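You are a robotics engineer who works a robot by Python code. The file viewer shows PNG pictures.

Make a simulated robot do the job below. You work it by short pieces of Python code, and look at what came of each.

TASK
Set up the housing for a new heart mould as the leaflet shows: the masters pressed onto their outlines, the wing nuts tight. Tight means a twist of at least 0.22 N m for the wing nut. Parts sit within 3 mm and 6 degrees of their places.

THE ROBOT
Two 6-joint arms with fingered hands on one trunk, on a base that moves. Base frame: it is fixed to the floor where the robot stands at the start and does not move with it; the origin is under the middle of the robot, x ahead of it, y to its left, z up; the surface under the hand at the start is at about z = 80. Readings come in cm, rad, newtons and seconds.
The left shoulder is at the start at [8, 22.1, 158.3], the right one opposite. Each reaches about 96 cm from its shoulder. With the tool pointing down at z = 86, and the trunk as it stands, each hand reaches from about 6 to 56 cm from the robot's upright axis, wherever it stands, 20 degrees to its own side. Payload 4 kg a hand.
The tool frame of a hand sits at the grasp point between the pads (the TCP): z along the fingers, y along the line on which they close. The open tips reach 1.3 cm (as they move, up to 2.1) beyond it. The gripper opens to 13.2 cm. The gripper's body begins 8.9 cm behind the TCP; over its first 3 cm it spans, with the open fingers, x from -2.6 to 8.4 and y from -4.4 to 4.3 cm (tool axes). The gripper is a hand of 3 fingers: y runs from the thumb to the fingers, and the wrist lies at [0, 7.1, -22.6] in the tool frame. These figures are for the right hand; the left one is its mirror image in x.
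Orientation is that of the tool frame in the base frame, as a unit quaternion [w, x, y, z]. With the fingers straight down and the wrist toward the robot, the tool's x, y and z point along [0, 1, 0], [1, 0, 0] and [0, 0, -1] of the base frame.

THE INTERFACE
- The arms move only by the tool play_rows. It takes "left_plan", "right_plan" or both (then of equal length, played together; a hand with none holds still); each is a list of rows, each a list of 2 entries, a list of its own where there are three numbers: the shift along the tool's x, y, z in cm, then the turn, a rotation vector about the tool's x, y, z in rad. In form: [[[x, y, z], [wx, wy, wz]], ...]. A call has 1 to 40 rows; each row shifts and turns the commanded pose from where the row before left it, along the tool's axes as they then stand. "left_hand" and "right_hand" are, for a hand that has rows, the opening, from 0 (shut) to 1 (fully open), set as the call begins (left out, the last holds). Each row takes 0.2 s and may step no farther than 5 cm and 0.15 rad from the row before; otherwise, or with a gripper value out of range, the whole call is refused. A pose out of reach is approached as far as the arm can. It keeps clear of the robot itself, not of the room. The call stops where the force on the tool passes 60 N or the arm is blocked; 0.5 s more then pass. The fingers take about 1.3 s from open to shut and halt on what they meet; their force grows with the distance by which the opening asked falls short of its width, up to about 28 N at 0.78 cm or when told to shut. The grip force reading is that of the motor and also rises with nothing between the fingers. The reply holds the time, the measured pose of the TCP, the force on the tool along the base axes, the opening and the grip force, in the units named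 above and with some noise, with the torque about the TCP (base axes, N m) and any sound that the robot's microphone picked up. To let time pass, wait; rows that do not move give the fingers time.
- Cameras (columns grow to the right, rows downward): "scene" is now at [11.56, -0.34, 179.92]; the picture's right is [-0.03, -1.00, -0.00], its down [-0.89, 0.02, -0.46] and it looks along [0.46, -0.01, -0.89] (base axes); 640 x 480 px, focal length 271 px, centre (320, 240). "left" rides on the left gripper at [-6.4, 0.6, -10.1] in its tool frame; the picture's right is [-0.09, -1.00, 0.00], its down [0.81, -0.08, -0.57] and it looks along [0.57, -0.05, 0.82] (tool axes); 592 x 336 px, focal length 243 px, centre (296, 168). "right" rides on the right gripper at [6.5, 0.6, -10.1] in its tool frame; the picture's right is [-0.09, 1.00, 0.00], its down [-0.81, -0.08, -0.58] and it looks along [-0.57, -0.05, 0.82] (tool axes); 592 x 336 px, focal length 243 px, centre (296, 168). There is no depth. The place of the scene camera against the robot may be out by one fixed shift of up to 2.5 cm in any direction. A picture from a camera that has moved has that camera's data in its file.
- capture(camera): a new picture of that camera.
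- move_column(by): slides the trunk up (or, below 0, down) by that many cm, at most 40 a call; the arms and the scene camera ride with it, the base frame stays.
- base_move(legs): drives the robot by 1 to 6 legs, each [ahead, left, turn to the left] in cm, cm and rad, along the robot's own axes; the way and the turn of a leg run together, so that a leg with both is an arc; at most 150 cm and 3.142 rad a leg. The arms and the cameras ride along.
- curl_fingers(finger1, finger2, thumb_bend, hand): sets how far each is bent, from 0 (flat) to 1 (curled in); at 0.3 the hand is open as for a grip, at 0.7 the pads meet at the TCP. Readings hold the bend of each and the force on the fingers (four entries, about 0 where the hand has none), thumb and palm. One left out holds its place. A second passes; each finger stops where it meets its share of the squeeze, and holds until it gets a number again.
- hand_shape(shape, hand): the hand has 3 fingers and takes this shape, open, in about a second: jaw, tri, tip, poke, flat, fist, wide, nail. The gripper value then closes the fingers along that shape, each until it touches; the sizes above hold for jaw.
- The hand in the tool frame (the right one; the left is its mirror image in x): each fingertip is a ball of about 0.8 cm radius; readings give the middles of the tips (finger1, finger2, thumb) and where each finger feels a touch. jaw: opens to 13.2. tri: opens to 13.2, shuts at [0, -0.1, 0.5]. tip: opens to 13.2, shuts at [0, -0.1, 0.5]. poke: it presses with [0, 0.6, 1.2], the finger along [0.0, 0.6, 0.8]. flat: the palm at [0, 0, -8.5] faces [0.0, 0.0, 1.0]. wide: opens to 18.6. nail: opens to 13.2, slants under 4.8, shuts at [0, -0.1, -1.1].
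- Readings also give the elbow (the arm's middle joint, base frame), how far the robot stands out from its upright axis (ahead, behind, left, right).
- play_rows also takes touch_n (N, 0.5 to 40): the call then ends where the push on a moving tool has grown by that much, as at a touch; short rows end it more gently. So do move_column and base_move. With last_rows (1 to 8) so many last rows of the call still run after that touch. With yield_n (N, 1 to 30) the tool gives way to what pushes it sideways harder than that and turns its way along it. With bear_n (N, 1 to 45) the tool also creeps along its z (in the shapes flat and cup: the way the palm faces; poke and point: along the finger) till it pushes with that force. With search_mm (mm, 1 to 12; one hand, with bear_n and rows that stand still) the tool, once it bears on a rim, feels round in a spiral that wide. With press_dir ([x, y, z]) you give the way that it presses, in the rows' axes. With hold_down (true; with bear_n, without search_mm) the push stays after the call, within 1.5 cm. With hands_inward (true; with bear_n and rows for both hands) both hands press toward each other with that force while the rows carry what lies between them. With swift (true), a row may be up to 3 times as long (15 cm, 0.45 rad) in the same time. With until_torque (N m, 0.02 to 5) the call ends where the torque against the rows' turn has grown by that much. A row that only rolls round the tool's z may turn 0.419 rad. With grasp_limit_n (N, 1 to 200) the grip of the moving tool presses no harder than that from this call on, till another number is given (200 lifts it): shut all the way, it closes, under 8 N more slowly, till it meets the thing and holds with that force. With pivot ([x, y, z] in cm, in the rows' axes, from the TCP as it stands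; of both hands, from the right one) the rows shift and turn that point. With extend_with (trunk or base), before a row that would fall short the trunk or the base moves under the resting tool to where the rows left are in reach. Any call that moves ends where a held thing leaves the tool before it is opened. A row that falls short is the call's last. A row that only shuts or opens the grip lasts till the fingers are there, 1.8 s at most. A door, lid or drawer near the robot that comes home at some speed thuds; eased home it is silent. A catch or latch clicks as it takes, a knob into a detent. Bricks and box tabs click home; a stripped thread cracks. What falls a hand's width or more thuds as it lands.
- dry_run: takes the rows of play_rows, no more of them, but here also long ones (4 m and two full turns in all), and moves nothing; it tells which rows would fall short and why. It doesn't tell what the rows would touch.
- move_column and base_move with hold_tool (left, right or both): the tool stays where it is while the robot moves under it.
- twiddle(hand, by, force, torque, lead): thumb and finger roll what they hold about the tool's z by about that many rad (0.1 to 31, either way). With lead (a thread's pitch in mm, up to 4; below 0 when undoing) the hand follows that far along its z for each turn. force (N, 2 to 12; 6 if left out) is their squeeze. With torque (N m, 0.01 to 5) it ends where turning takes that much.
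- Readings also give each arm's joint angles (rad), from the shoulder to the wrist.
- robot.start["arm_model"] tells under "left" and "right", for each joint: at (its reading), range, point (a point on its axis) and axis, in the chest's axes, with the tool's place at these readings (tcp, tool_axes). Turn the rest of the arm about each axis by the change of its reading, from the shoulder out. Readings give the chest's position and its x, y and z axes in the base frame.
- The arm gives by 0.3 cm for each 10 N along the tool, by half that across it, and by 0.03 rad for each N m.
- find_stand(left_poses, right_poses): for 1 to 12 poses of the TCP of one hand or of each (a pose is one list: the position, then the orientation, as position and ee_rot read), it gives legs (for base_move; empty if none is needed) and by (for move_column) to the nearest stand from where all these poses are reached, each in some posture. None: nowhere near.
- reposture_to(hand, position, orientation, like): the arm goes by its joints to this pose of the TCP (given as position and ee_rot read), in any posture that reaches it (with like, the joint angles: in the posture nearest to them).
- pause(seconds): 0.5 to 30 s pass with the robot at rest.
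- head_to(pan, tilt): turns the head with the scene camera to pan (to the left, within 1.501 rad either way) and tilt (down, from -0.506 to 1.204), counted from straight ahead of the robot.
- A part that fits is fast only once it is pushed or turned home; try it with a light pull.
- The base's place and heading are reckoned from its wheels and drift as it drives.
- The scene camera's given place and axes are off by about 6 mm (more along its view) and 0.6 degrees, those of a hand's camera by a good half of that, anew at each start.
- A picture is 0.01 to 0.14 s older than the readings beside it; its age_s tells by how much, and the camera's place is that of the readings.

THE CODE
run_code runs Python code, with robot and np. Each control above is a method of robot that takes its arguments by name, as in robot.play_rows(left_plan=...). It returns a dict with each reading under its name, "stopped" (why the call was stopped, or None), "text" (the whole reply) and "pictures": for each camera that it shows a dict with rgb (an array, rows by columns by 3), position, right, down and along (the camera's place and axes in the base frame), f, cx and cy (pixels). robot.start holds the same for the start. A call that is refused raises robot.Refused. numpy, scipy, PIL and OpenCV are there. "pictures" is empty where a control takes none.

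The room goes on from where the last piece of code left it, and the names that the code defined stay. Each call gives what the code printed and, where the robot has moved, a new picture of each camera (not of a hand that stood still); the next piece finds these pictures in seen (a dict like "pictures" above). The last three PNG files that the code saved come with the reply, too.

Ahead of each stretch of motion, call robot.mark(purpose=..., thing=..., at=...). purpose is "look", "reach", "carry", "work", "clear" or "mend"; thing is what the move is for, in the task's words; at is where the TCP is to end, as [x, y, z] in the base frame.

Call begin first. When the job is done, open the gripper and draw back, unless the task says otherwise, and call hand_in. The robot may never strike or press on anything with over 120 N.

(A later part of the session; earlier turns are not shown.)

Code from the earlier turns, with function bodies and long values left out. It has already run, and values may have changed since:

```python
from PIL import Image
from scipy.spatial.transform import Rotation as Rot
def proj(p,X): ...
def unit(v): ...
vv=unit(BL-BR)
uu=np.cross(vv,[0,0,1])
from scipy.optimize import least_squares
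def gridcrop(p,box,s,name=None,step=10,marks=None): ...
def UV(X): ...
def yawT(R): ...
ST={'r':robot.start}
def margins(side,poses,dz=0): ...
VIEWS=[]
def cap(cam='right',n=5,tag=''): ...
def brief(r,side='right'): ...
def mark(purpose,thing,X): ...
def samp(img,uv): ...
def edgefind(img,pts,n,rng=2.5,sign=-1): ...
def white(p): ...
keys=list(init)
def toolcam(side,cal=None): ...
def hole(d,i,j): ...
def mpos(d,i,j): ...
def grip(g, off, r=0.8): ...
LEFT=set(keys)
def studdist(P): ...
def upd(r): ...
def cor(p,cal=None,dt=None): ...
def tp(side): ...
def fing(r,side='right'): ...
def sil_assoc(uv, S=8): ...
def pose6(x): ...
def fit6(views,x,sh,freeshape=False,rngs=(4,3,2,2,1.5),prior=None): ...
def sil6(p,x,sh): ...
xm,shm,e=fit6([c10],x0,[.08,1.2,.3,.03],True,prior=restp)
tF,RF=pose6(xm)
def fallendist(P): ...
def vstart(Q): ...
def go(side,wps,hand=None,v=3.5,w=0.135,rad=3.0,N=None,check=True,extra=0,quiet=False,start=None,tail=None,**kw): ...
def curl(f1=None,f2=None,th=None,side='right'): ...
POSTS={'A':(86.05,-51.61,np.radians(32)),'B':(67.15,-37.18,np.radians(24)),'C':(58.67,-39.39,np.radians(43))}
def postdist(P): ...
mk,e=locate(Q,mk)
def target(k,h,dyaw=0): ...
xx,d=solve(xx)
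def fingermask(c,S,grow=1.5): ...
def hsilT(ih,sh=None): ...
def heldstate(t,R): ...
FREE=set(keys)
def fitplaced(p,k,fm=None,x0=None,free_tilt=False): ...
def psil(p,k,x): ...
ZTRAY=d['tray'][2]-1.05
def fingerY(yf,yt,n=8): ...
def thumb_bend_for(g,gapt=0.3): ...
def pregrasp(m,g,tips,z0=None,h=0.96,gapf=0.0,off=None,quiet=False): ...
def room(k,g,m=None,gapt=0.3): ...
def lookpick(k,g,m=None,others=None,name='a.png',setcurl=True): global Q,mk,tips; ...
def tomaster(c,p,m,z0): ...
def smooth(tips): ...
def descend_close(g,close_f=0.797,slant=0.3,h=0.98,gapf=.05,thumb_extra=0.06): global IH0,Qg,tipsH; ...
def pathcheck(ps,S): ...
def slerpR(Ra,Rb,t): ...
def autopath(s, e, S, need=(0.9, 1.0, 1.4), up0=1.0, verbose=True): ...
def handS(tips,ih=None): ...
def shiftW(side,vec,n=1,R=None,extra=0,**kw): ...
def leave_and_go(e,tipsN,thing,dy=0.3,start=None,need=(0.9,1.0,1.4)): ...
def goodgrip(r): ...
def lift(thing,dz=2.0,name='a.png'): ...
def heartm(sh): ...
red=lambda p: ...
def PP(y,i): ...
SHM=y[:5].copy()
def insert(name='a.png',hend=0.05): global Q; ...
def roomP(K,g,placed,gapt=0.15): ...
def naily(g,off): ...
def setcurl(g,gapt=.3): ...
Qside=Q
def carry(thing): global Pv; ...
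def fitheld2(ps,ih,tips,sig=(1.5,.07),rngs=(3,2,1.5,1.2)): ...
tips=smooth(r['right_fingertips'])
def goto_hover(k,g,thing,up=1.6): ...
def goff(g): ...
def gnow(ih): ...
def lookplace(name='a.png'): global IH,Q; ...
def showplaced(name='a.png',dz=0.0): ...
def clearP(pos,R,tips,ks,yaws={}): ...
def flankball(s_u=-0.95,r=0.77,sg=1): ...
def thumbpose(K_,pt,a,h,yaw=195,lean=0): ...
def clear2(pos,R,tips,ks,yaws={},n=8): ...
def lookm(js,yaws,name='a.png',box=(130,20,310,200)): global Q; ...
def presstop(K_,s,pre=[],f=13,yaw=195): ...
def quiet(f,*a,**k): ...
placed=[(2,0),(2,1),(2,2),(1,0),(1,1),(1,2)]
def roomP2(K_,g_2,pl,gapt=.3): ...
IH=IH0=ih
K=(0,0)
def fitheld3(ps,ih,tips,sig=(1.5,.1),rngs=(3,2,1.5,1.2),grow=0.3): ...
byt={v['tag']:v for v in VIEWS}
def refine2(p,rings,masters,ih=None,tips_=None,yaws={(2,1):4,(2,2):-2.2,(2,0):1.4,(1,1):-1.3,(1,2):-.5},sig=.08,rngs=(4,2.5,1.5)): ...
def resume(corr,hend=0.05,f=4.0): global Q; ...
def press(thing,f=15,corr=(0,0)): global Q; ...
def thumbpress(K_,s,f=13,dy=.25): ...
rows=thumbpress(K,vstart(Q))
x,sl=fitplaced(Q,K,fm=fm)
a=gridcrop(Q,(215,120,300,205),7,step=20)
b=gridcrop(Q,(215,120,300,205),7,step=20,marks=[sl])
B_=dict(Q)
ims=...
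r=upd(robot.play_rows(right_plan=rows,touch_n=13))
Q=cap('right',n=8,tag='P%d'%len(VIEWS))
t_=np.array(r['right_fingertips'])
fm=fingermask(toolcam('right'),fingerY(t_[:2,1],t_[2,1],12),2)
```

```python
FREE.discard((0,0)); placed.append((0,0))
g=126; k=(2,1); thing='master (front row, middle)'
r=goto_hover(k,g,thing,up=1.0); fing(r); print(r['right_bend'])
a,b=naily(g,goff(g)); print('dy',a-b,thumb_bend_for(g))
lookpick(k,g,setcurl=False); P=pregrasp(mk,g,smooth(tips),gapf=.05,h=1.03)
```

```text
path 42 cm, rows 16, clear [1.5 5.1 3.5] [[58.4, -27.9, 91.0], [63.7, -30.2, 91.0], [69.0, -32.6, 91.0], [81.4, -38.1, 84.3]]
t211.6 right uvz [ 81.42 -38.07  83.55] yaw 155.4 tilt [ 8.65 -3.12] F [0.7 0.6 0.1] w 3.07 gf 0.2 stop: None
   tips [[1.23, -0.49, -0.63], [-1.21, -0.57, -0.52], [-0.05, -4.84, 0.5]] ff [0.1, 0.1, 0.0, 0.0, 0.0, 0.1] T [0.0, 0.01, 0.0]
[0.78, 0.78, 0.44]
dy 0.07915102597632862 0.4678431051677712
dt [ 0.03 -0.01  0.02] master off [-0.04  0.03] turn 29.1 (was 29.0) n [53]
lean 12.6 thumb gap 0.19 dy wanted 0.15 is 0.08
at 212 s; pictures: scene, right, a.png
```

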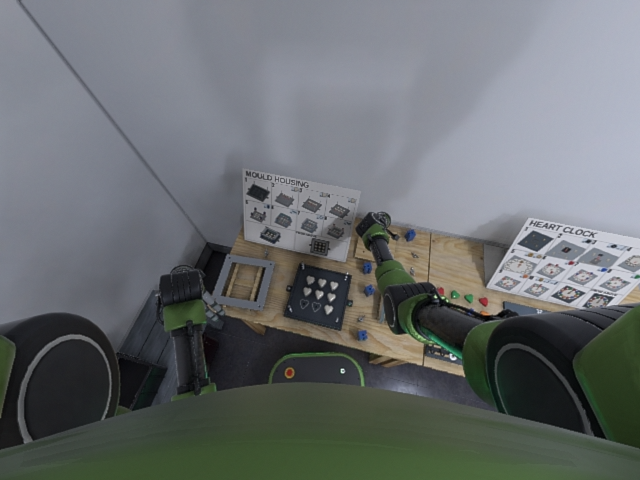

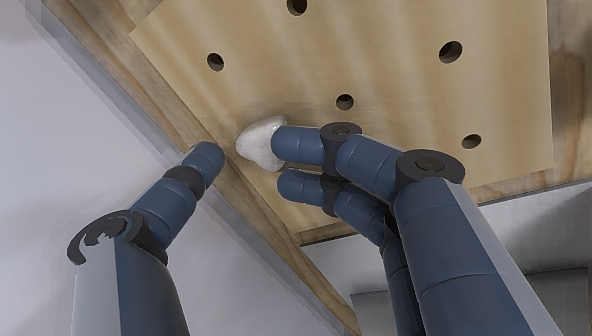

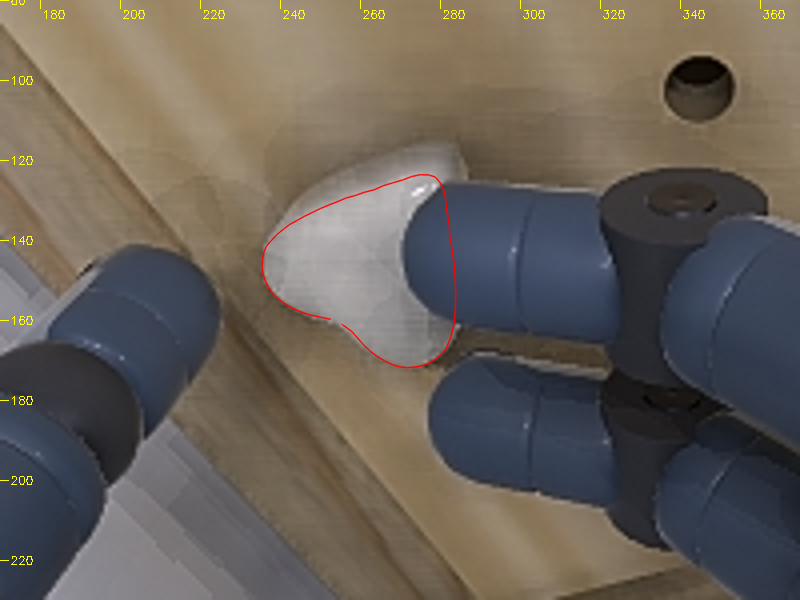

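```python
r=descend_close(g,close_f=.795,slant=.2,h=1.03,gapf=.03,thumb_extra=0.525-ST['r']['right_bend'][2]-.01)
if goodgrip(r): lift(thing)
else: print('not good')
```

```text
lean 12.6 thumb gap 0.21 dy wanted 0.15 is 0.08
t213.2 right uvz [ 81.64 -38.01  81.94] yaw 154.9 tilt [11.28 -5.19] F [-0.1 -0.4  0.7] w 3.06 gf 0.1 stop: None
   > right_touch: [-, -, [-0.08, -4.64, 1.3]]
t214.3 right uvz [ 81.63 -38.03  81.9 ] yaw 155.0 tilt [11.54 -5.3 ] F [0.4 0.9 2.6] w 2.64 gf 4.8 stop: None
   > left_mean force: [0.32, 0.05, 0.23]
   > right_mean force: [0.47, -0.21, 1.75]
   > right_touch: [[0.69, -1.23, 0.02], [-0.82, -1.21, 0.03], [-0.01, -4.22, 0.62]]
   tips [[1.26, -0.72, -0.67], [-1.16, -0.67, -0.78], [-0.02, -4.55, 0.5]] ff [1.4, 2.2, 0.0, 0.1, 6.2, 0.0] T [0.04, -0.11, 0.0]
   bend [0.79, 0.79, 0.46]
   contacts in master frame [[-1.24, 0.38, 0.61], [-0.03, 1.28, 0.59], [1.11, -1.68, 0.68]]
t215.5 right uvz [ 81.47 -38.04  83.82] yaw 155.0 tilt [11.23 -5.17] F [-0.5  1.3  0.4] w 2.62 gf 3.7 stop: None
   > right_touch: [[0.65, -1.11, -0.02], [-0.67, -1.19, -0.01], [-0.17, -3.78, 0.26]]
   tips [[1.26, -0.72, -0.67], [-1.16, -0.67, -0.78], [-0.02, -4.55, 0.5]] ff [1.8, 2.4, 0.1, 0.0, 4.0, 0.1] T [-0.03, 0.04, 0.0]
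at 216 s; pictures: scene, right, a.png
```

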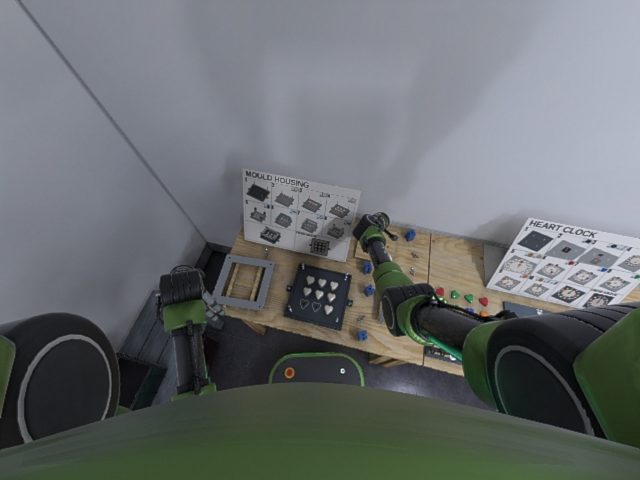

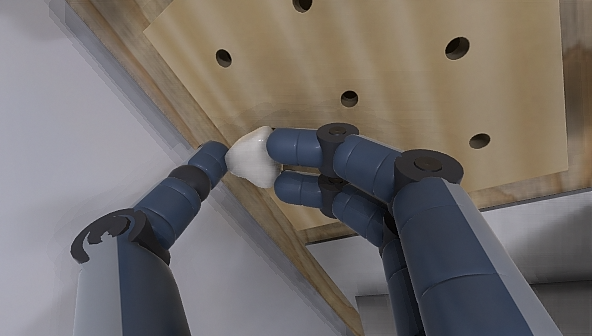

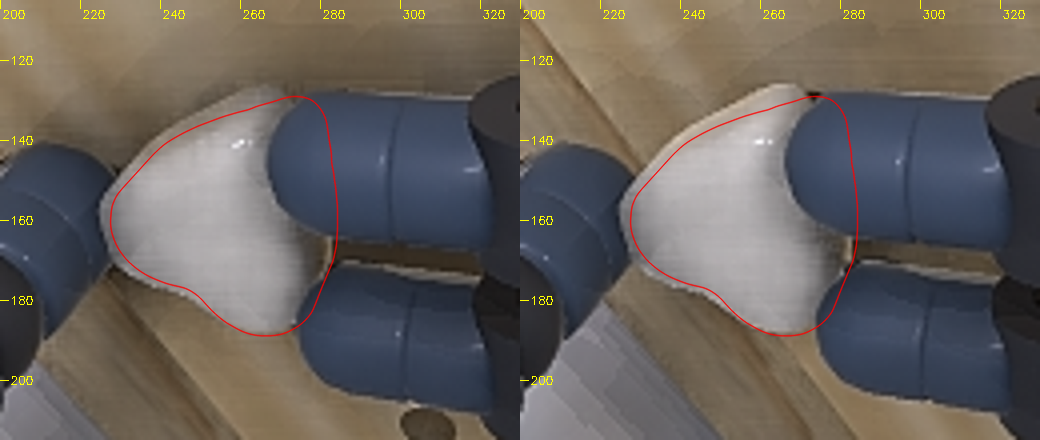

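```python
r=curl(None,None,0.545)
Ql=cap('right',tag='L%d'%len(VIEWS)); tipsH=np.array(ST['r']['right_fingertips'])
ih=fitheld3([(white(Ql)*2,1)],(IH0[0]+IH0[1][:,2]*0.2,IH0[1]),tipsH,sig=(3,.15),rngs=(5,4,3,2,1.5,1.2))
gridcrop(Ql,(215,115,300,205),7,'a.png',step=20,marks=[hsilT(ih)])
IH=ih; K=(0,1); print(((smooth(tipsH)-IH[0])@IH[1]).round(2))
for h in (0,1,3): Pt=target(K,h); print(clear2(*Pt,smooth(tipsH),placed),margins('right',[Pt]))
```

```text
t216.4 right uvz [ 81.5  -38.03  83.83] yaw 155.0 tilt [11.24 -5.17] F [ 0.2 -0.9  0.4] w 2.49 gf 6.4 stop: None
   > left_mean force: [0.23, 0.03, 0.03]
   > right_mean force: [-0.11, 0.0, -0.05]
   > right_touch: [[0.79, -1.07, 0.08], [-0.77, -0.98, 0.12], [-0.11, -3.6, 0.33]]
   tips [[1.18, -0.48, -0.59], [-1.19, -0.6, -0.52], [0.02, -4.18, 0.53]] ff [3.4, 3.0, 0.0, 0.0, 6.1, 0.0] T [0.01, 0.0, -0.02]
   bend [0.78, 0.78, 0.52]
held: shift [-0.35 -0.02  0.01] rot [-0.9  2.5  9.2] rms 0.14 n [61] peg in tool [ 0.2  -1.96  0.59] g 116.1
[[-1.69  1.07  0.76]
 [ 0.51  2.03  0.83]
 [ 1.1  -1.81  0.72]]
{'t(0, 0)': 0.56, 'stud': 1.2} [0.21]
{'t(0, 0)': 0.77, 'stud': 1.3} [0.17]
{'stud': 1.5} [0.11]
at 216 s; pictures: scene, a.png
```

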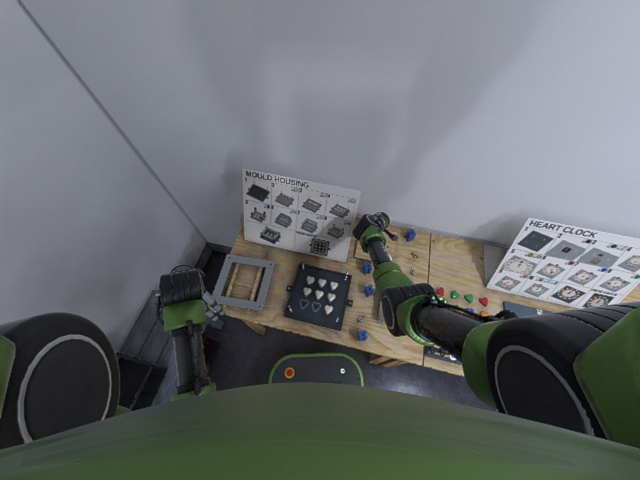

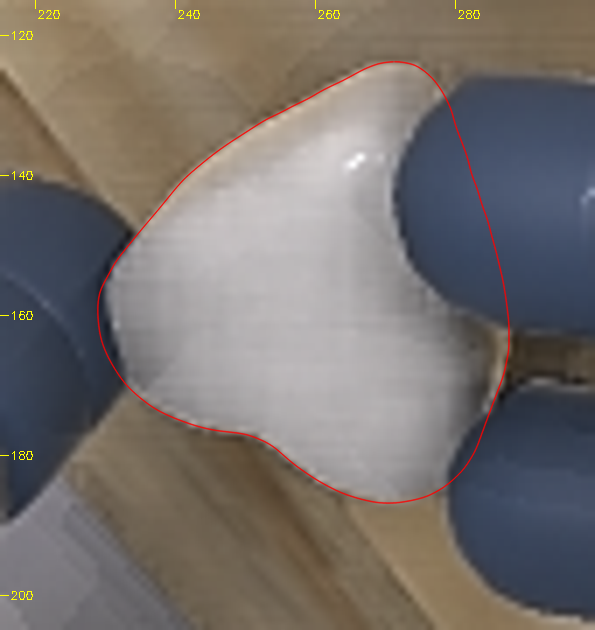

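```python
Pt=target(K,0); S_=handS(smooth(tipsH)); P_=np.c_[UV(Pt[0]+S_[:,:3]@Pt[1].T),S_[:,3]]
dd_=[studdist(P_[i:i+1]) for i in range(len(P_))]; 
for i in np.argsort(dd_)[:3]: print(S_[i].round(1),P_[i].round(1),round(dd_[i],2))
def lookplace(name='a.png'):
    global Q,IH
    Q=cap('right',tag='P%d'%len(VIEWS)); tH=np.array(ST['r']['right_fingertips'])
    fitheld3([(red(Q),1)],IH0,tH,sig=(1.5,.07)); IH=fitheld3([(red(Q),1),(white(Ql)*2,.5)],IH0,tH,sig=(1.5,.07)); refine2(Q,FREE,placed,IH); print(heldstate(*vstart(Q))); cq=cor(Q)
    gridcrop(Q,(200,80,330,215),4,name,step=20,marks=[proj(cq,hole(d,*K)),hsilT(IH)])
LEFT.discard(k); IH=IH0=ih
r=carry(thing)
```

```text
[-1.2  2.6 -7.8  1.1] [ 46.4 -16.1  88.9   1.1] 1.24
[-1.2  2.8 -6.7  1.1] [ 46.5 -16.1  87.7   1.1] 1.33
[ -1.4   3.  -10.3   1.4] [ 46.  -15.2  91.2   1.4] 1.35
path 41 cm, rows 16, clear [1.2 5.4 2.8] [[69.6, -31.8, 91.0], [64.6, -29.2, 91.0], [59.5, -26.5, 91.0], [47.6, -20.3, 84.8]]
t220.1 right uvz [ 47.85 -20.41  84.74] yaw 117.2 tilt [  8.75 -10.5 ] F [-0.3  0.2  0.2] w 2.48 gf 6.5 stop: None
   > right_touch: [[0.8, -1.02, 0.05], [-0.73, -0.99, 0.07], [-0.12, -3.55, 0.31]]
   tips [[1.18, -0.48, -0.59], [-1.19, -0.6, -0.52], [0.02, -4.18, 0.53]] ff [3.3, 3.0, 0.0, 0.0, 5.9, 0.0] T [-0.02, -0.03, 0.02]
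held: shift [ 0.03 -0.02  0.  ] rot [-0.1  0.1  0.2] rms 0.14 n [37] peg in tool [ 0.19 -2.    0.6 ] g 115.9
held: shift [ 0.   -0.01  0.01] rot [-0.6  0.2 -0.1] rms 0.20 n [37, 59] peg in tool [ 0.21 -1.98  0.59] g 116.0
plate fit: n [37, 5, 58, 34, 26, 15, 35, 35, 0] rms 0.18 dt [-0.06 -0.01 -0.07]
('off', array([ 0.15, -0.1 ]), 'h 2.87', 'yaw -0.0', 'tilt', array([-0.1,  0.7]))
at 220 s; pictures: scene, right, a.png
```

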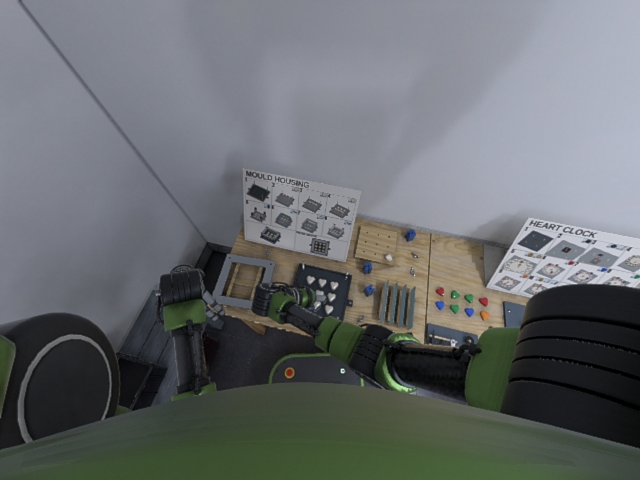

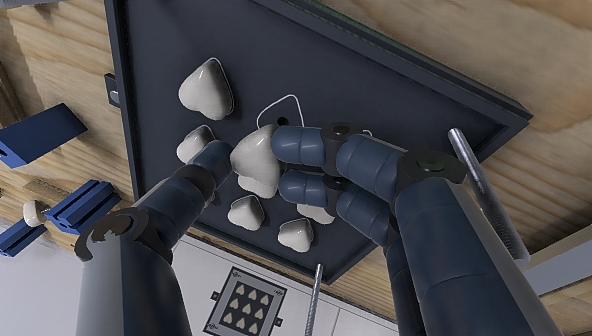

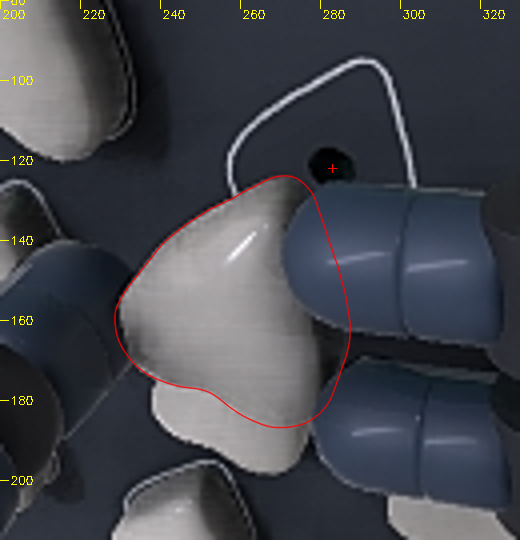

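```python
def insert(name='a.png',hend=0.05,under=.25):
    global Q
    s=vstart(Q); T1,T2=target(K,1.9),target(K,1.3); o=s[0]+s[1]@IH[0]-hole(d,*K); o[2]=0; o*=under
    r=go('right',[(T1[0]+o,T1[1]),(T2[0]+o,T2[1])],v=0.6,w=.04,rad=0,start=s,tail=([0,0,hend-1.3],0.16),touch_n=3.0); fing(r)
    Q=cap('right',tag='P%d'%len(VIEWS)); refine2(Q,FREE,placed,IH); print(heldstate(*vstart(Q))); showplaced(name); return r
r=insert(hend=.1)
```

```text
t223.5 right uvz [ 47.55 -20.28  82.07] yaw 117.2 tilt [  8.49 -10.17] F [-0.2  1.3  1.3] w 2.48 gf 7.0 stop: None
   > right_touch: [[0.78, -0.95, 0.16], [-0.72, -0.94, 0.07], [-0.01, -3.73, 0.38]]
   tips [[1.18, -0.48, -0.59], [-1.19, -0.6, -0.52], [0.02, -4.18, 0.53]] ff [3.4, 3.8, 0.1, 0.1, 7.2, 0.1] T [-0.04, 0.0, 0.06]
plate fit: n [0, 0, 56, 43, 39, 12, 38, 38, 0] rms 0.23 dt [-0.   -0.05 -0.14]
('off', array([-0.1 , -0.02]), 'h 0.12', 'yaw -0.0', 'tilt', array([0.2, 0.3]))
at 223 s; pictures: scene, right, a.png
```

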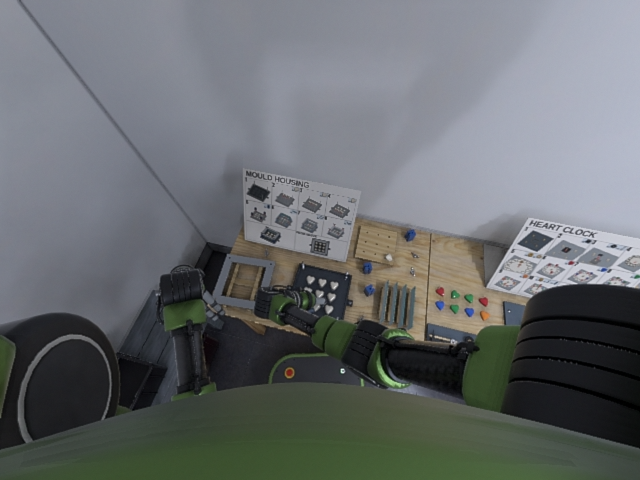

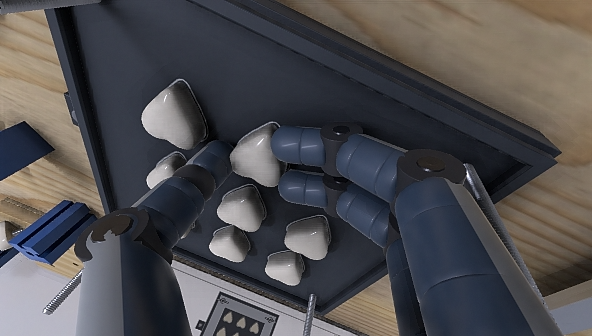

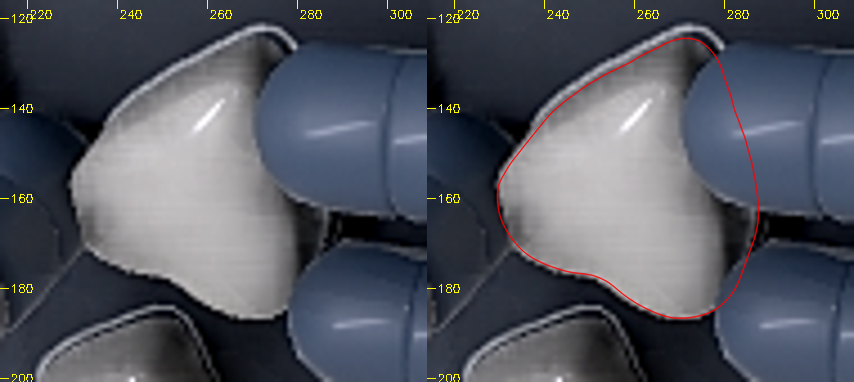

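```python
r=press(thing,f=15,corr=(0.02,0.02))
```

```text
t225.1 right uvz [ 47.56 -20.19  81.92] yaw 117.1 tilt [  8.85 -10.45] F [-0.2  2.2  4.5] w 2.54 gf 6.5 stop: stopped in row 6 (right hand): the force on the tool changed by as much as was asked; the commanded pose now lies on the row's line, as far along as the tool got
   > right_touch: [[0.85, -1.03, 0.1], [-0.78, -1.1, 0.06], [0.25, -4.09, 0.84]]
   > heard: snap
   > stopped in row 6 (right hand): the force on the tool changed by as much as was asked; the commanded pose now lies on the row's line, as far along as the tool got
   tips [[1.22, -0.61, -0.63], [-1.25, -0.66, -0.49], [0.01, -4.47, 0.58]] ff [3.4, 2.8, 0.0, 0.1, 7.0, 0.1] T [-0.04, -0.06, 0.04]
[0.79, 0.78, 0.47]
plate fit: n [0, 0, 57, 42, 37, 12, 39, 39, 0] rms 0.26 dt [-0.02 -0.03 -0.09]
('off', array([-0.11,  0.1 ]), 'h 0.03', 'yaw -0.1', 'tilt', array([-0.2,  0.6]))
at 225 s; pictures: scene, a.png
```

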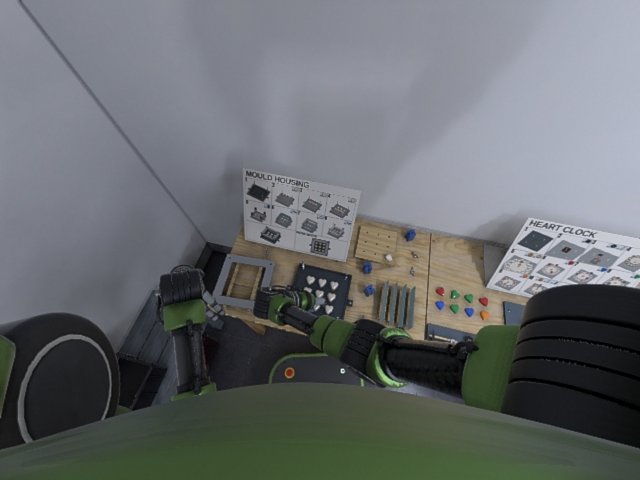

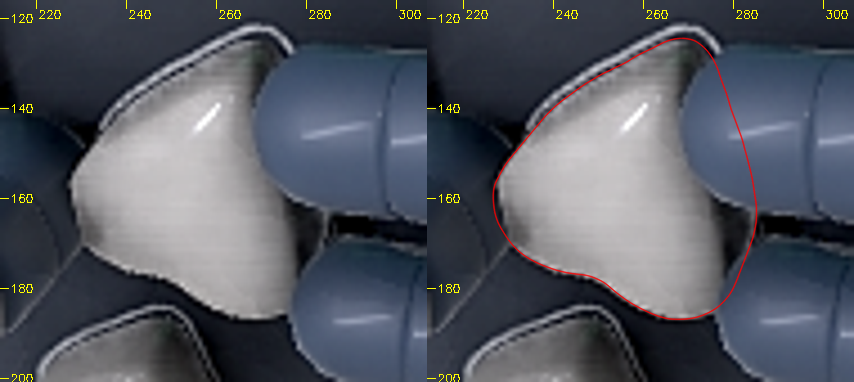

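```python
FREE.discard(K)
c=cor(Q)
for yt in (-4.47,-4.6,-4.75): print(yt,clear2(c['t'],c['R'],np.array([[1.2,-.4,-.45],[-1.2,-.4,-.45],[0,yt,.45]]),placed+[K]))
print(UV(tF).round(2),(np.stack([uu,vv,[0,0,1]])@RF).round(3),ZTRAY)
print([(k_,mpos(d,*k_).round(2)) for k_ in keys])
print(POSTS)
ims=[]
for v in VIEWS:
    if v['cam']!='right' or int(v['tag'][1:] if v['tag'][1:].isdigit() else 0)<30: continue
    c_=cor(v); px=proj(c_,tF+RF[:,2]*.5); dep=(tF-c_['position'])@c_['along']
    if dep>0 and 25<px[0]<567 and 15<px[1]<320 and dep<20: print(v['tag'],px.round(),round(dep,1),(np.stack([uu,vv,[0,0,1]])@unit(c_['position']-tF)).round(2))
```

```text
-4.47 {'f(0, 1)': 0.12, 't(0, 0)': 0.44, 't(0, 1)': -0.1, 'stud': 1.0}
-4.6 {'f(0, 1)': 0.12, 't(0, 0)': 0.36, 't(0, 1)': 0.03, 'stud': 1.0}
-4.75 {'f(0, 1)': 0.12, 't(0, 0)': 0.27, 't(0, 1)': 0.17, 'stud': 1.0}
[ 73.9  -44.14  82.25] [[ 0.572 -0.724  0.386]
 [ 0.742  0.255 -0.62 ]
 [ 0.35   0.641  0.683]] 81.55174482716838
[((0, 0), array([ 74.64, -43.74,  82.6 ])), ((0, 1), array([ 74.55, -39.2 ,  82.6 ])), ((0, 2), array([ 74.47, -34.66,  82.6 ])), ((1, 0), array([ 79.18, -43.65,  82.6 ])), ((1, 1), array([ 79.09, -39.11,  82.6 ])), ((1, 2), array([ 79.01, -34.58,  82.6 ])), ((2, 0), array([ 83.72, -43.56,  82.6 ])), ((2, 1), array([ 83.63, -39.03,  82.6 ])), ((2, 2), array([ 83.54, -34.49,  82.6 ]))]
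{'A': (86.05, -51.61, np.float64(0.5585053606381855)), 'B': (67.15, -37.18, np.float64(0.4188790204786391)), 'C': (58.67, -39.39, np.float64(0.7504915783575618))}
T54 [195.  64.] 12.1 [-0.48  0.24  0.85]
G55 [161.  75.] 10.2 [-0.56  0.29  0.77]
L56 [185.  66.] 11.7 [-0.51  0.25  0.82]
at 225 s; pictures: none, as the robot has not moved
```

```python
ims=[]
vs=[Qside]+[byt[t] for t in ('T54','G55','L56')]
for v in vs:
    c_=cor(v) if 'cam' in v else v; px=proj(c_,tF+RF[:,2]*.3).astype(int); box=(px[0]-55,px[1]-55,px[0]+55,px[1]+55)
    ims.append(np.vstack([gridcrop(v,box,3.5,step=20),gridcrop(v,box,3.5,step=20,marks=[sil6(c_,xm,SHM),proj(c_,np.array([tF,tF-RF[:,2]*.9]))])]))
    print(v.get('tag'),(np.stack([uu,vv,[0,0,1]])@unit(c_['position']-tF)).round(2))
Image.fromarray(np.hstack(ims)).save('a.png')
Mw=UV(tF+heartm(SHM).reshape(-1,3)@RF.T); print(Mw[:,2].min(),Mw[:,2].max(),UV(tF-RF[:,2]*.9),SHM)
```

```text
T54 [-0.48  0.24  0.85]
T54 [-0.48  0.24  0.85]
G55 [-0.56  0.29  0.77]
L56 [-0.51  0.25  0.82]
81.4311970824433 84.03766808000016 [ 73.54870887 -43.58038493  81.63019454] [-0.01175055  1.16154818  0.32994196 -0.02654759  0.91180481]
at 225 s; pictures: a.png
```

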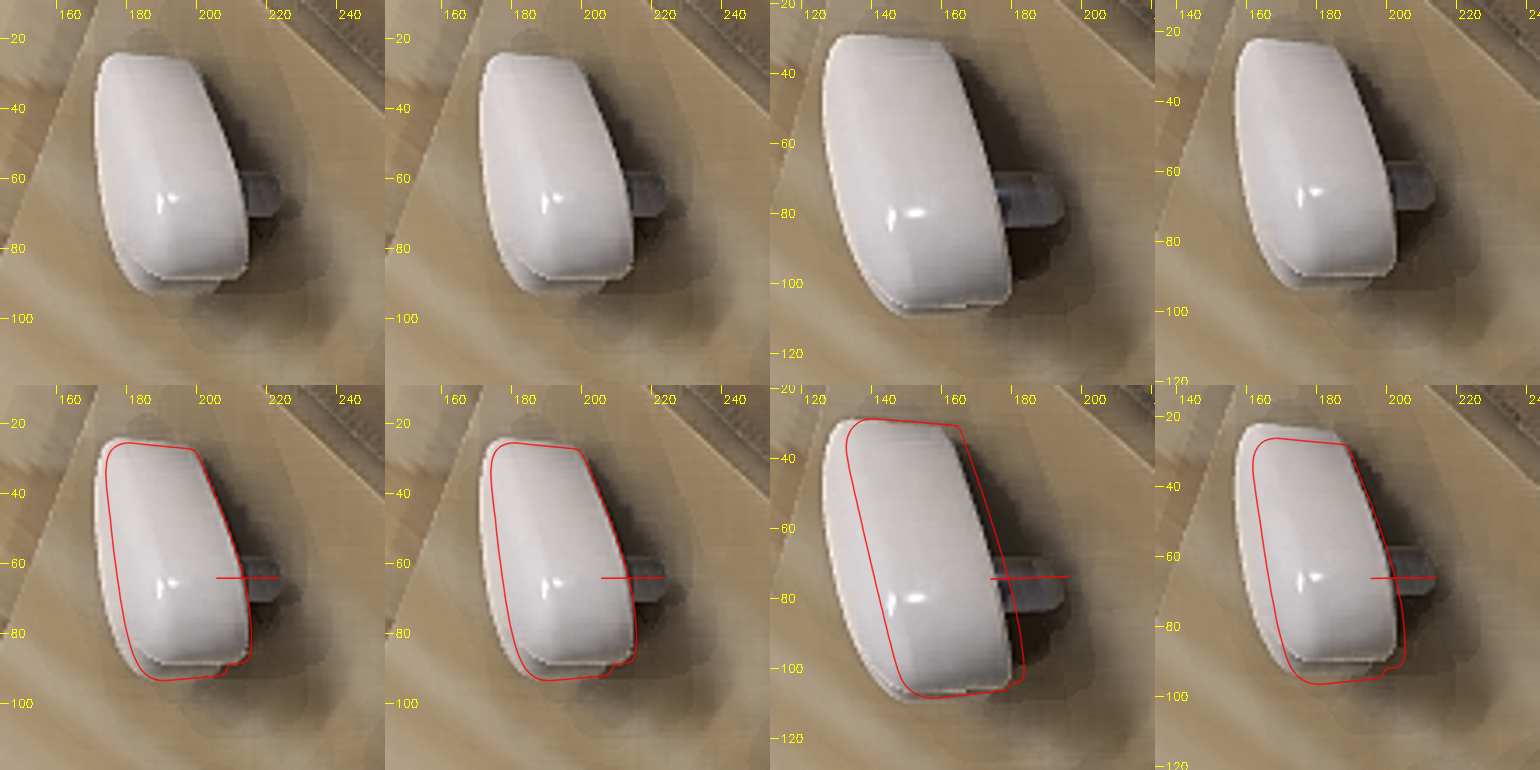

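```python
vsF=[cor(byt[t]) for t in ('T54','G55','L56')]
x0=np.array(xm,float); x0[:3]+=UV(RF[:,2]*.17)
def restprior(t,R,M): return np.r_[((t+M@R.T)[:,2].min()-ZTRAY)/.05*.3]
for v in vsF:
    xs,shs,rms=fit6([v],x0,np.r_[SHM[:1],1.3,.36,SHM[3:]],prior=restprior); t_,R_=pose6(xs); print(xs[:3].round(2),UV(R_[:,2]).round(3),UV(R_[:,0]).round(3),round(rms,2))
xm2,shs,rms=fit6(vsF,x0,np.r_[SHM[:1],1.3,.36,SHM[3:]],prior=restprior); tF2,RF2=pose6(xm2); print(xm2[:3].round(2),UV(RF2[:,2]).round(3),UV(RF2[:,0]).round(3),rms,'peg tip',UV(tF2-RF2[:,2]*.9).round(2))
ims=[]
for c_ in vsF:
    px=proj(c_,tF+RF[:,2]*.3).astype(int); box=(px[0]-55,px[1]-55,px[0]+55,px[1]+55)
    ims.append(gridcrop(c_,box,4.5,step=20,marks=[sil6(c_,xm2,shs),proj(c_,np.array([tF2,tF2-RF2[:,2]*.9]))]))
Image.fromarray(np.hstack(ims)).save('a.png')
for g_2 in (116,125,130,135,140,145,150):
    for off in (-.15,0,.1): 
        o=grip(g_2,off)[0]; a,b=naily(g_2,off); print(g_2,off,[(round(p_[0],2),round(p_[1])) for p_ in o],'nail',round(a,2),round(b,2))
```

```text
[ 73.97 -44.2   82.02] [ 0.28  -0.44   0.853] [0.59  0.78  0.208] 0.33
[ 74.31 -44.43  81.78] [ 0.202 -0.374  0.905] [0.623 0.762 0.176] 0.51
[ 73.92 -44.29  82.06] [ 0.282 -0.421  0.862] [0.626 0.761 0.167] 0.28
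[ 73.34 -43.81  83.07] [ 0.369 -0.503  0.782] [0.785 0.619 0.029] 0.5034581404623784 peg tip [ 73.01 -43.36  82.37]
116 -0.15 [(np.float64(1.71), -11), (np.float64(1.86), 16), (np.float64(-2.3), -12)] nail 0.99 1.13
116 0 [(np.float64(1.73), -7), (np.float64(1.82), 16), (np.float64(-2.33), -8)] nail 1.0 1.11
116 0.1 [(np.float64(1.76), -14), (np.float64(1.79), 20), (np.float64(-2.34), -4)] nail 1.03 1.1
125 -0.15 [(np.float64(1.86), -14), (np.float64(1.77), 16), (np.float64(-2.35), -9)] nail 1.1 1.06
125 0 [(np.float64(1.89), -8), (np.float64(1.73), 19), (np.float64(-2.37), -2)] nail 1.11 1.04
125 0.1 [(np.float64(1.9), -4), (np.float64(1.69), 24), (np.float64(-2.37), 2)] nail 1.11 1.01
130 -0.15 [(np.float64(1.94), -17), (np.float64(1.73), 18), (np.float64(-2.36), -5)] nail 1.19 1.03
130 0 [(np.float64(1.97), -9), (np.float64(1.67), 21), (np.float64(-2.37), 0)] nail 1.19 0.99
130 0.1 [(np.float64(1.98), -5), (np.float64(1.63), 23), (np.float64(-2.37), 3)] nail 1.19 0.97
135 -0.15 [(np.float64(2.0), -20), (np.float64(1.68), 18), (np.float64(-2.37), -3)] nail 1.27 1.0
135 0 [(np.float64(2.04), -13), (np.float64(1.63), 23), (np.float64(-2.37), 1)] nail 1.27 0.96
135 0.1 [(np.float64(2.06), -9), (np.float64(1.58), 26), (np.float64(-2.36), 5)] nail 1.27 0.92
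140 -0.15 [(np.float64(2.05), -24), (np.float64(1.65), 24), (np.float64(-2.36), -2)] nail 1.35 0.98
140 0 [(np.float64(2.1), -16), (np.float64(1.58), 23), (np.float64(-2.36), 4)] nail 1.35 0.93
140 0.1 [(np.float64(2.12), -12), (np.float64(1.54), 26), (np.float64(-2.35), 8)] nail 1.35 0.88
145 -0.15 [(np.float64(2.07), -30), (np.float64(1.62), 26), (np.float64(-2.35), 2)] nail 1.41 0.97
145 0 [(np.float64(2.14), -20), (np.float64(1.55), 28), (np.float64(-2.34), 9)] nail 1.42 0.9
145 0.1 [(np.float64(2.18), -15), (np.float64(1.49), 28), (np.float64(-2.32), 14)] nail 1.42 0.85
150 -0.15 [(np.float64(2.07), -38), (np.float64(1.61), 29), (np.float64(-2.32), 7)] nail 1.43 0.96
150 0 [(np.float64(2.16), -28), (np.float64(1.52), 31), (np.float64(-2.3), 13)] nail 1.48 0.88
150 0.1 [(np.float64(2.21), -21), (np.float64(1.45), 33), (np.float64(-2.27), 17)] nail 1.48 0.82
at 225 s; pictures: a.png
```

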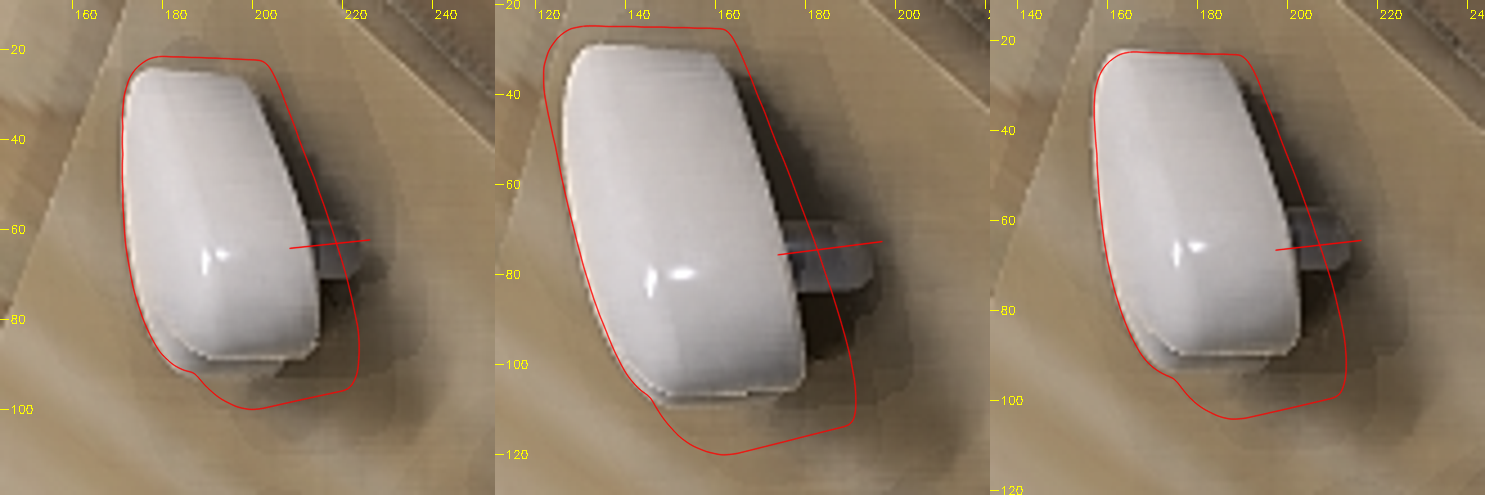

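```python
def fitfallen(views,t,R,sh=SHM,rngs=(5,3,2,1.5),masks=None,sigR=3.,dts=.08,freeH=False):
    nV=len(views); x=np.zeros(6+3*nV+1)
    def P_(y): return t+y[:3],R@Rot.from_rotvec(y[3:6]).as_matrix()
    def M_(y): s=np.array(sh,float); s[1]+=y[-1]; return heartm(s)
    for rng in rngs:
        obs=[]; t1,R1=P_(x); M=M_(x)
        for i,v in enumerate(views):
            uv=proj(v,t1-x[6+3*i:9+3*i]+M@R1.T); k_,n,_=sil_assoc(uv); pts=uv.reshape(-1,2)[k_]
            tt_,gs=edgefind(white(v)*2,pts,n,rng); e=pts+n*tt_[:,None]; w=np.clip((gs-8)/20,0,1)
            if masks is not None and masks[i] is not None: w=w*((samp(masks[i],e)+samp(masks[i],e-n))<.2)
            obs.append((v,k_,n,e,w))
        def f(y):
            t1,R1=P_(y); M=M_(y).reshape(-1,3)
            rr=np.concatenate([((proj(v,t1-y[6+3*i:9+3*i]+M[k_]@R1.T)-e)*n).sum(1)*w*.6 for i,(v,k_,n,e,w) in enumerate(obs)]); rr=np.sign(rr)*.35*np.sqrt(np.log1p((rr/.35)**2))
            return np.r_[rr,y[3:6]/np.radians(sigR)*.3,y[6:-1]/dts*.3,y[-1]/(.2 if freeH else .001)*.3,((t1+M[:72]@R1.T)[:,2].min()-ZTRAY)/.06*.3]
        o=least_squares(f,x,diff_step=1e-4,x_scale=.1); x=o.x
    t1,R1=P_(x); N=sum(len(a[1]) for a in obs)
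    print('fallen',UV(t1).round(2),'n',UV(R1[:,2]).round(3),'lobes',UV(R1[:,0]).round(3),'tilt %.1f'%np.degrees(np.arccos(R1[2,2])),'dH %.2f'%x[-1],'dts',x[6:-1].round(2),'rms %.2f'%np.sqrt((o.fun[:N]**2).sum()/sum(((a[4]*.6)**2).sum() for a in obs)),[int((a[4]>0).sum()) for a in obs])
    return t1,R1,x,[sil_assoc(proj(v,t1-x[6+3*i:9+3*i]+M_(x)@R1.T))[2] for i,v in enumerate(views)]
tF2,RF2,xx,sls=fitfallen(vsF,tF+RF[:,2]*.17,RF,freeH=True)
ims=[]
for i,c_ in enumerate(vsF):
    px=proj(c_,tF+RF[:,2]*.3).astype(int); box=(px[0]-55,px[1]-55,px[0]+55,px[1]+55); t1=tF2-xx[6+3*i:9+3*i]
    ims.append(gridcrop(c_,box,4.5,step=20,marks=[sls[i],proj(c_,np.array([t1,t1-RF2[:,2]*.9]))]))
Image.fromarray(np.hstack(ims)).save('a.png'); print(UV(tF2-RF2[:,2]*.9))
```

```text
fallen [ 74.08 -44.37  82.14] n [ 0.33  -0.599  0.73 ] lobes [0.632 0.714 0.3  ] tilt 43.1 dH 0.12 dts [-0.04 -0.03  0.26  0.04 -0.03 -0.12  0.01  0.07  0.17] rms 0.46 [95, 93, 96]
[ 73.78005721 -43.83131543  81.48774257]
at 225 s; pictures: a.png
```

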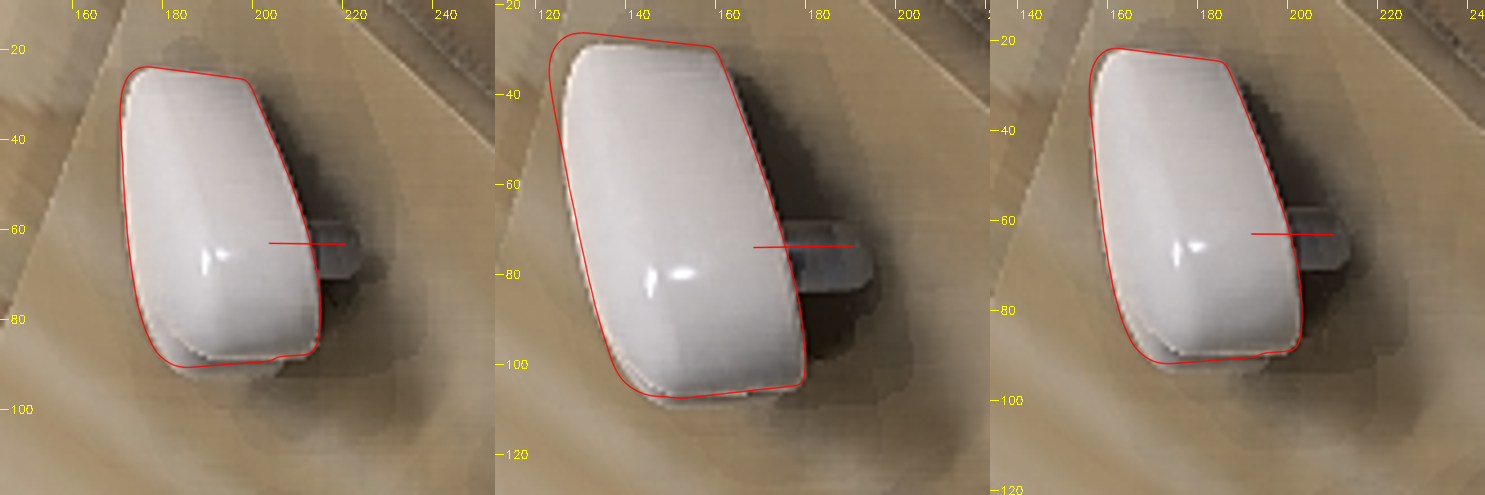

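```python
tF3=(tF+RF[:,2]*.15+tF2)/2; RF3=slerpR(RF,RF2,.35); print(UV(tF3).round(2),UV(RF3[:,2]).round(3))
def ftip(b): return np.array([-0.42-14.5*(b-.777),-0.45-14.5*(b-.777)])
def thy(b): return np.interp(b,[.44,.455,.468,.494,.527,.56],[-5.2,-4.98,-4.77,-4.3,-3.9,-3.4])
def mktips(b1,b2,bt): return np.array([np.r_[1.2,ftip(b1)],np.r_[-1.2,ftip(b2)],[0,thy(bt),.42]])
def pregrasp3(t,Rm,g,tips,hs=(1.,1.,1.),gapf=.05,off=0.,verbose=False):
    o,ex,ey=grip(g,off); ym=(o[0][0]+o[1][0])/2; E=np.array([np.r_[ex,0],np.r_[ey,0],[0,0,-1]]).T   # level tool in the heart frame
    def Rr(a): return E@Rot.from_rotvec([a[0],0,0]).as_matrix()@Rot.from_rotvec([0,a[1],0]).as_matrix()
    def f(a): z=(tips@Rr(a).T)[:,2]-hs; return z[:2]-z[2]
    a=least_squares(f,[.2,0]).x; Rl=Rr(a); B=tips@Rl.T
    p=np.zeros(3); p[2]=hs[2]-B[2,2]; p[:2]=ey*(ym+gapf-B[:2,:2].mean(0)@ey)+ex*(-off-B[:,:2].mean(0)@ex)
    B=B+p
    if verbose: print('lean %.1f roll %.1f'%tuple(np.degrees(a)),'gaps f1 %.2f f2 %.2f th %.2f'%(B[0,:2]@ey-o[0][0],B[1,:2]@ey-o[1][0],o[2][0]-B[2,:2]@ey),'x',(B[:,:2]@ex+off).round(2))
    return t+Rm@p,Rm@Rl
def nails(tips):
    return np.array([np.r_[tips[i]+[s*.55,-.5,.72],0] for i in (0,1) for s in (-1,1)]+[np.r_[tips[2]+[s*.6,-.3,1.0],0] for s in (-1,1)]+[np.r_[p_,.8] for p_ in tips])
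NUTS=[(71.5,-54.5),(78,-54.5),(48.5,-39)]
def nutdist(P): return min((np.hypot(np.maximum(np.linalg.norm(P[:,:2]-n,axis=1)-1.6,0),np.maximum(P[:,2]-82.0,0))-P[:,3]).min() for n in NUTS)
def worldS(Pz,S): return np.c_[UV(Pz[0]+S[:,:3]@Pz[1].T),S[:,3]]
for g_2 in (120,125,130,135,140,145):
    a,b=naily(g_2,0); dy=(a-b)/2/14.5
    for hs in ((1,1,1),(1,.75,1)):
        tp_=mktips(.779-dy,.779+dy,.457); Pz=pregrasp3(tF3,RF3,g_2,tp_,hs=np.array(hs),gapf=.12,verbose=True)
        N_=worldS(Pz,nails(tp_)); cl=N_[:,2]-N_[:,3]-ZTRAY; S_=worldS(Pz,handS(tp_))
        print(g_2,hs,'tray f1 %.2f th %.2f'%(min(cl[0],cl[1],cl[6]),min(cl[4],cl[5],cl[8])),'links %.2f'%(S_[:,2]-S_[:,3]-ZTRAY)[S_[:,2]<88][np.r_[2:20,42:60]].min(),'post %.1f nut %.1f'%(postdist(S_),nutdist(S_)),'cam',S_[-2].round(1),'tilt %.0f'%np.degrees(np.arccos(-Pz[1][2,2])),'yaw %.0f'%(yawT(Pz[1])%360),margins('right',[Pz]))
```

```text
[ 74.02 -44.3   82.25] [ 0.366 -0.613  0.7  ]
lean 11.3 roll -0.8 gaps f1 0.09 f2 0.15 th 0.33 x [ 1.2  -1.2  -0.01]
Traceback (most recent call last):
  File "code150", line 24, in <module>
    print(g_2,hs,'tray f1 %.2f th %.2f'%(min(cl[0],cl[1],cl[6]),min(cl[4],cl[5],cl[8])),'links %.2f'%(S_[:,2]-S_[:,3]-ZTRAY)[S_[:,2]<88][np.r_[2:20,42:60]].min(),'post %.1f nut %.1f'%(postdist(S_),nutdist(S_)),'cam',S_[-2].round(1),'tilt %.0f'%np.degrees(np.arccos(-Pz[1][2,2])),'yaw %.0f'%(yawT(Pz[1])%360),margins('right',[Pz]))
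                                                                                                     ~~~~~~~~~~~~~~~~~~~~~~~~~~~~~~~~~~~^^^^^^^^^^^^^^^^^^^
IndexError: index 42 is out of bounds for axis 0 with size 36
at 225 s; pictures: none, as the robot has not moved
```

```python
for g_2 in (120,125,130,135,140,145):
    a,b=naily(g_2,0); dy=(a-b)/2/14.5
    for hs in ((1,1,1),(1,.75,1)):
        tp_=mktips(.779-dy,.779+dy,.457); Pz=pregrasp3(tF3,RF3,g_2,tp_,hs=np.array(hs),gapf=.12,verbose=True)
        N_=worldS(Pz,nails(tp_)); cl=N_[:,2]-N_[:,3]-ZTRAY; S_=worldS(Pz,handS(tp_))
        print('   ',g_2,hs,'tray f1 %.2f th %.2f'%(min(cl[0],cl[1],cl[6]),min(cl[4],cl[5],cl[8])),'links %.2f %.2f'%((S_[:,2]-S_[:,3]-ZTRAY)[2:20].min(),(S_[:,2]-S_[:,3]-ZTRAY)[42:60].min()),'post %.1f nut %.1f'%(postdist(S_),nutdist(S_)),'cam',S_[-2].round(1),'tilt %.0f'%np.degrees(np.arccos(-Pz[1][2,2])),'yaw %.0f'%(yawT(Pz[1])%360),margins('right',[Pz]))
```

```text
lean 11.3 roll -0.8 gaps f1 0.09 f2 0.15 th 0.33 x [ 1.2  -1.2  -0.01]
    120 (1, 1, 1) tray f1 0.39 th -0.81 links 1.14 0.19 post 5.1 nut 3.9 cam [ 72.4 -57.   87.7   1.9] tilt 41 yaw 179 [0.26]
lean 12.8 roll 5.3 gaps f1 0.12 f2 0.12 th 0.32 x [ 1.17 -1.22  0.06]
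    120 (1, 0.75, 1) tray f1 0.43 th -0.86 links 1.19 0.22 post 5.4 nut 5.0 cam [ 72.4 -56.4  88.9   1.9] tilt 35 yaw 178 [0.16]
lean 11.3 roll 2.2 gaps f1 0.08 f2 0.16 th 0.29 x [ 1.19 -1.21  0.02]
    125 (1, 1, 1) tray f1 0.30 th -0.68 links 1.01 0.36 post 5.3 nut 4.1 cam [ 73.  -57.   87.9   1.9] tilt 39 yaw 183 [0.37]
lean 12.7 roll 8.3 gaps f1 0.10 f2 0.14 th 0.29 x [ 1.15 -1.24  0.09]
    125 (1, 0.75, 1) tray f1 0.35 th -0.73 links 1.06 0.39 post 5.7 nut 5.2 cam [ 72.9 -56.4  89.    1.9] tilt 33 yaw 182 [0.27]
lean 11.2 roll 5.6 gaps f1 0.07 f2 0.17 th 0.27 x [ 1.17 -1.23  0.06]
    130 (1, 1, 1) tray f1 0.21 th -0.55 links 0.88 0.53 post 5.6 nut 4.4 cam [ 73.6 -57.   88.1   1.9] tilt 37 yaw 187 [0.47]
lean 12.6 roll 11.9 gaps f1 0.10 f2 0.14 th 0.27 x [ 1.13 -1.26  0.12]
    130 (1, 0.75, 1) tray f1 0.26 th -0.59 links 0.93 0.55 post 6.1 nut 5.2 cam [ 73.3 -56.3  89.3   1.9] tilt 30 yaw 186 [0.38]
lean 11.2 roll 9.0 gaps f1 0.08 f2 0.16 th 0.26 x [ 1.16 -1.26  0.09]
    135 (1, 1, 1) tray f1 0.11 th -0.41 links 0.73 0.70 post 6.0 nut 4.6 cam [ 74.  -56.9  88.4   1.9] tilt 34 yaw 191 [0.58]
lean 12.5 roll 15.3 gaps f1 0.10 f2 0.14 th 0.26 x [ 1.12 -1.28  0.16]
    135 (1, 0.75, 1) tray f1 0.17 th -0.45 links 0.78 0.72 post 6.5 nut 4.9 cam [ 73.7 -56.2  89.6   1.9] tilt 28 yaw 190 [0.5]
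lean 11.1 roll 11.9 gaps f1 0.08 f2 0.16 th 0.26 x [ 1.16 -1.28  0.12]
    140 (1, 1, 1) tray f1 0.01 th -0.26 links 0.57 0.88 post 6.4 nut 4.2 cam [ 74.4 -56.8  88.6   1.9] tilt 32 yaw 194 [0.69]
lean 12.3 roll 18.2 gaps f1 0.11 f2 0.13 th 0.26 x [ 1.11 -1.3   0.19]
    140 (1, 0.75, 1) tray f1 0.06 th -0.30 links 0.62 0.89 post 6.7 nut 4.6 cam [ 74.  -56.1  89.7   1.9] tilt 26 yaw 194 [0.62]
lean 10.9 roll 14.7 gaps f1 0.09 f2 0.15 th 0.28 x [ 1.15 -1.3   0.15]
    145 (1, 1, 1) tray f1 -0.10 th -0.10 links 0.40 1.05 post 6.8 nut 3.9 cam [ 74.8 -56.7  88.8   1.9] tilt 31 yaw 198 [0.81]
lean 12.1 roll 21.0 gaps f1 0.12 f2 0.12 th 0.28 x [ 1.11 -1.32  0.21]
    145 (1, 0.75, 1) tray f1 -0.04 th -0.13 links 0.45 1.06 post 6.9 nut 4.3 cam [ 74.2 -56.   89.9   1.9] tilt 24 yaw 197 [0.75]
at 225 s; pictures: none, as the robot has not moved
```

```python
placed.append((0,1))
g=142; OFF=.15; HS=np.array([.98,.9,1.1]); a,b=naily(g,OFF); dy=(a-b)/2/14.5; print(a,b,.779-dy,.779+dy,grip(g,OFF)[0])
tpF=mktips(.779-dy,.779+dy,.462); Pz=pregrasp3(tF3,RF3,g,tpF,hs=HS,gapf=.1,off=OFF,verbose=True)
N_=worldS(Pz,nails(tpF)); print((N_[:,2]-N_[:,3]-ZTRAY).round(2),margins('right',[Pz]))
e=(Pz[0]+RF3[:,2]*2.2+[0,0,1.0],Pz[1]); S_=worldS(e,handS(tpF)); print(UV(e[0]),fallendist(S_))
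p0,R0_=tp('right'); mark('clear','master (front row, middle)',p0+[0,0,2.2])
r=curl(0.776,0.776,0.477)
```

```text
1.3785812727417581 0.8432588776320542 0.7605406070651827 0.7974593929348174 [(np.float64(2.1560845406957827), np.float64(-10.443790274927924), array([1.05498334, 1.36933797])), (np.float64(1.4930134252704415), np.float64(27.63480074446917), array([-0.82893263,  0.78427581])), (np.float64(-2.3259862001818967), np.float64(12.819496757444583), array([ 0.17750425, -1.54592707]))]
lean 13.0 roll 17.4 gaps f1 0.05 f2 0.15 th 0.25 x [ 1.14 -1.31  0.18]
[ 0.6   0.09  2.19  1.69  0.51 -0.04  0.17  1.76  0.32] [0.69]
[ 72.89327931 -46.72267772  85.41686799] 2.2388895318080957
t226.4 right uvz [ 47.57 -20.42  81.93] yaw 117.1 tilt [ 8.59 -9.93] F [-1.6  2.   1.5] w 2.92 gf 3.1 stop: None
   > left_mean force: [-0.12, -0.31, 0.0]
   > right_mean force: [-1.73, 1.21, 2.87]
   > right_touch: [[1.07, -0.84, -0.01], [-1.08, -0.95, -0.1], [0.24, -4.7, 1.25]]
   tips [[1.19, -0.54, -0.44], [-1.14, -0.51, -0.32], [-0.03, -4.72, 0.48]] ff [2.5, 1.9, 0.0, 0.0, 0.5, 0.0] T [-0.07, -0.02, 0.01]
   bend [0.78, 0.77, 0.46]
at 226 s; pictures: scene, right
```

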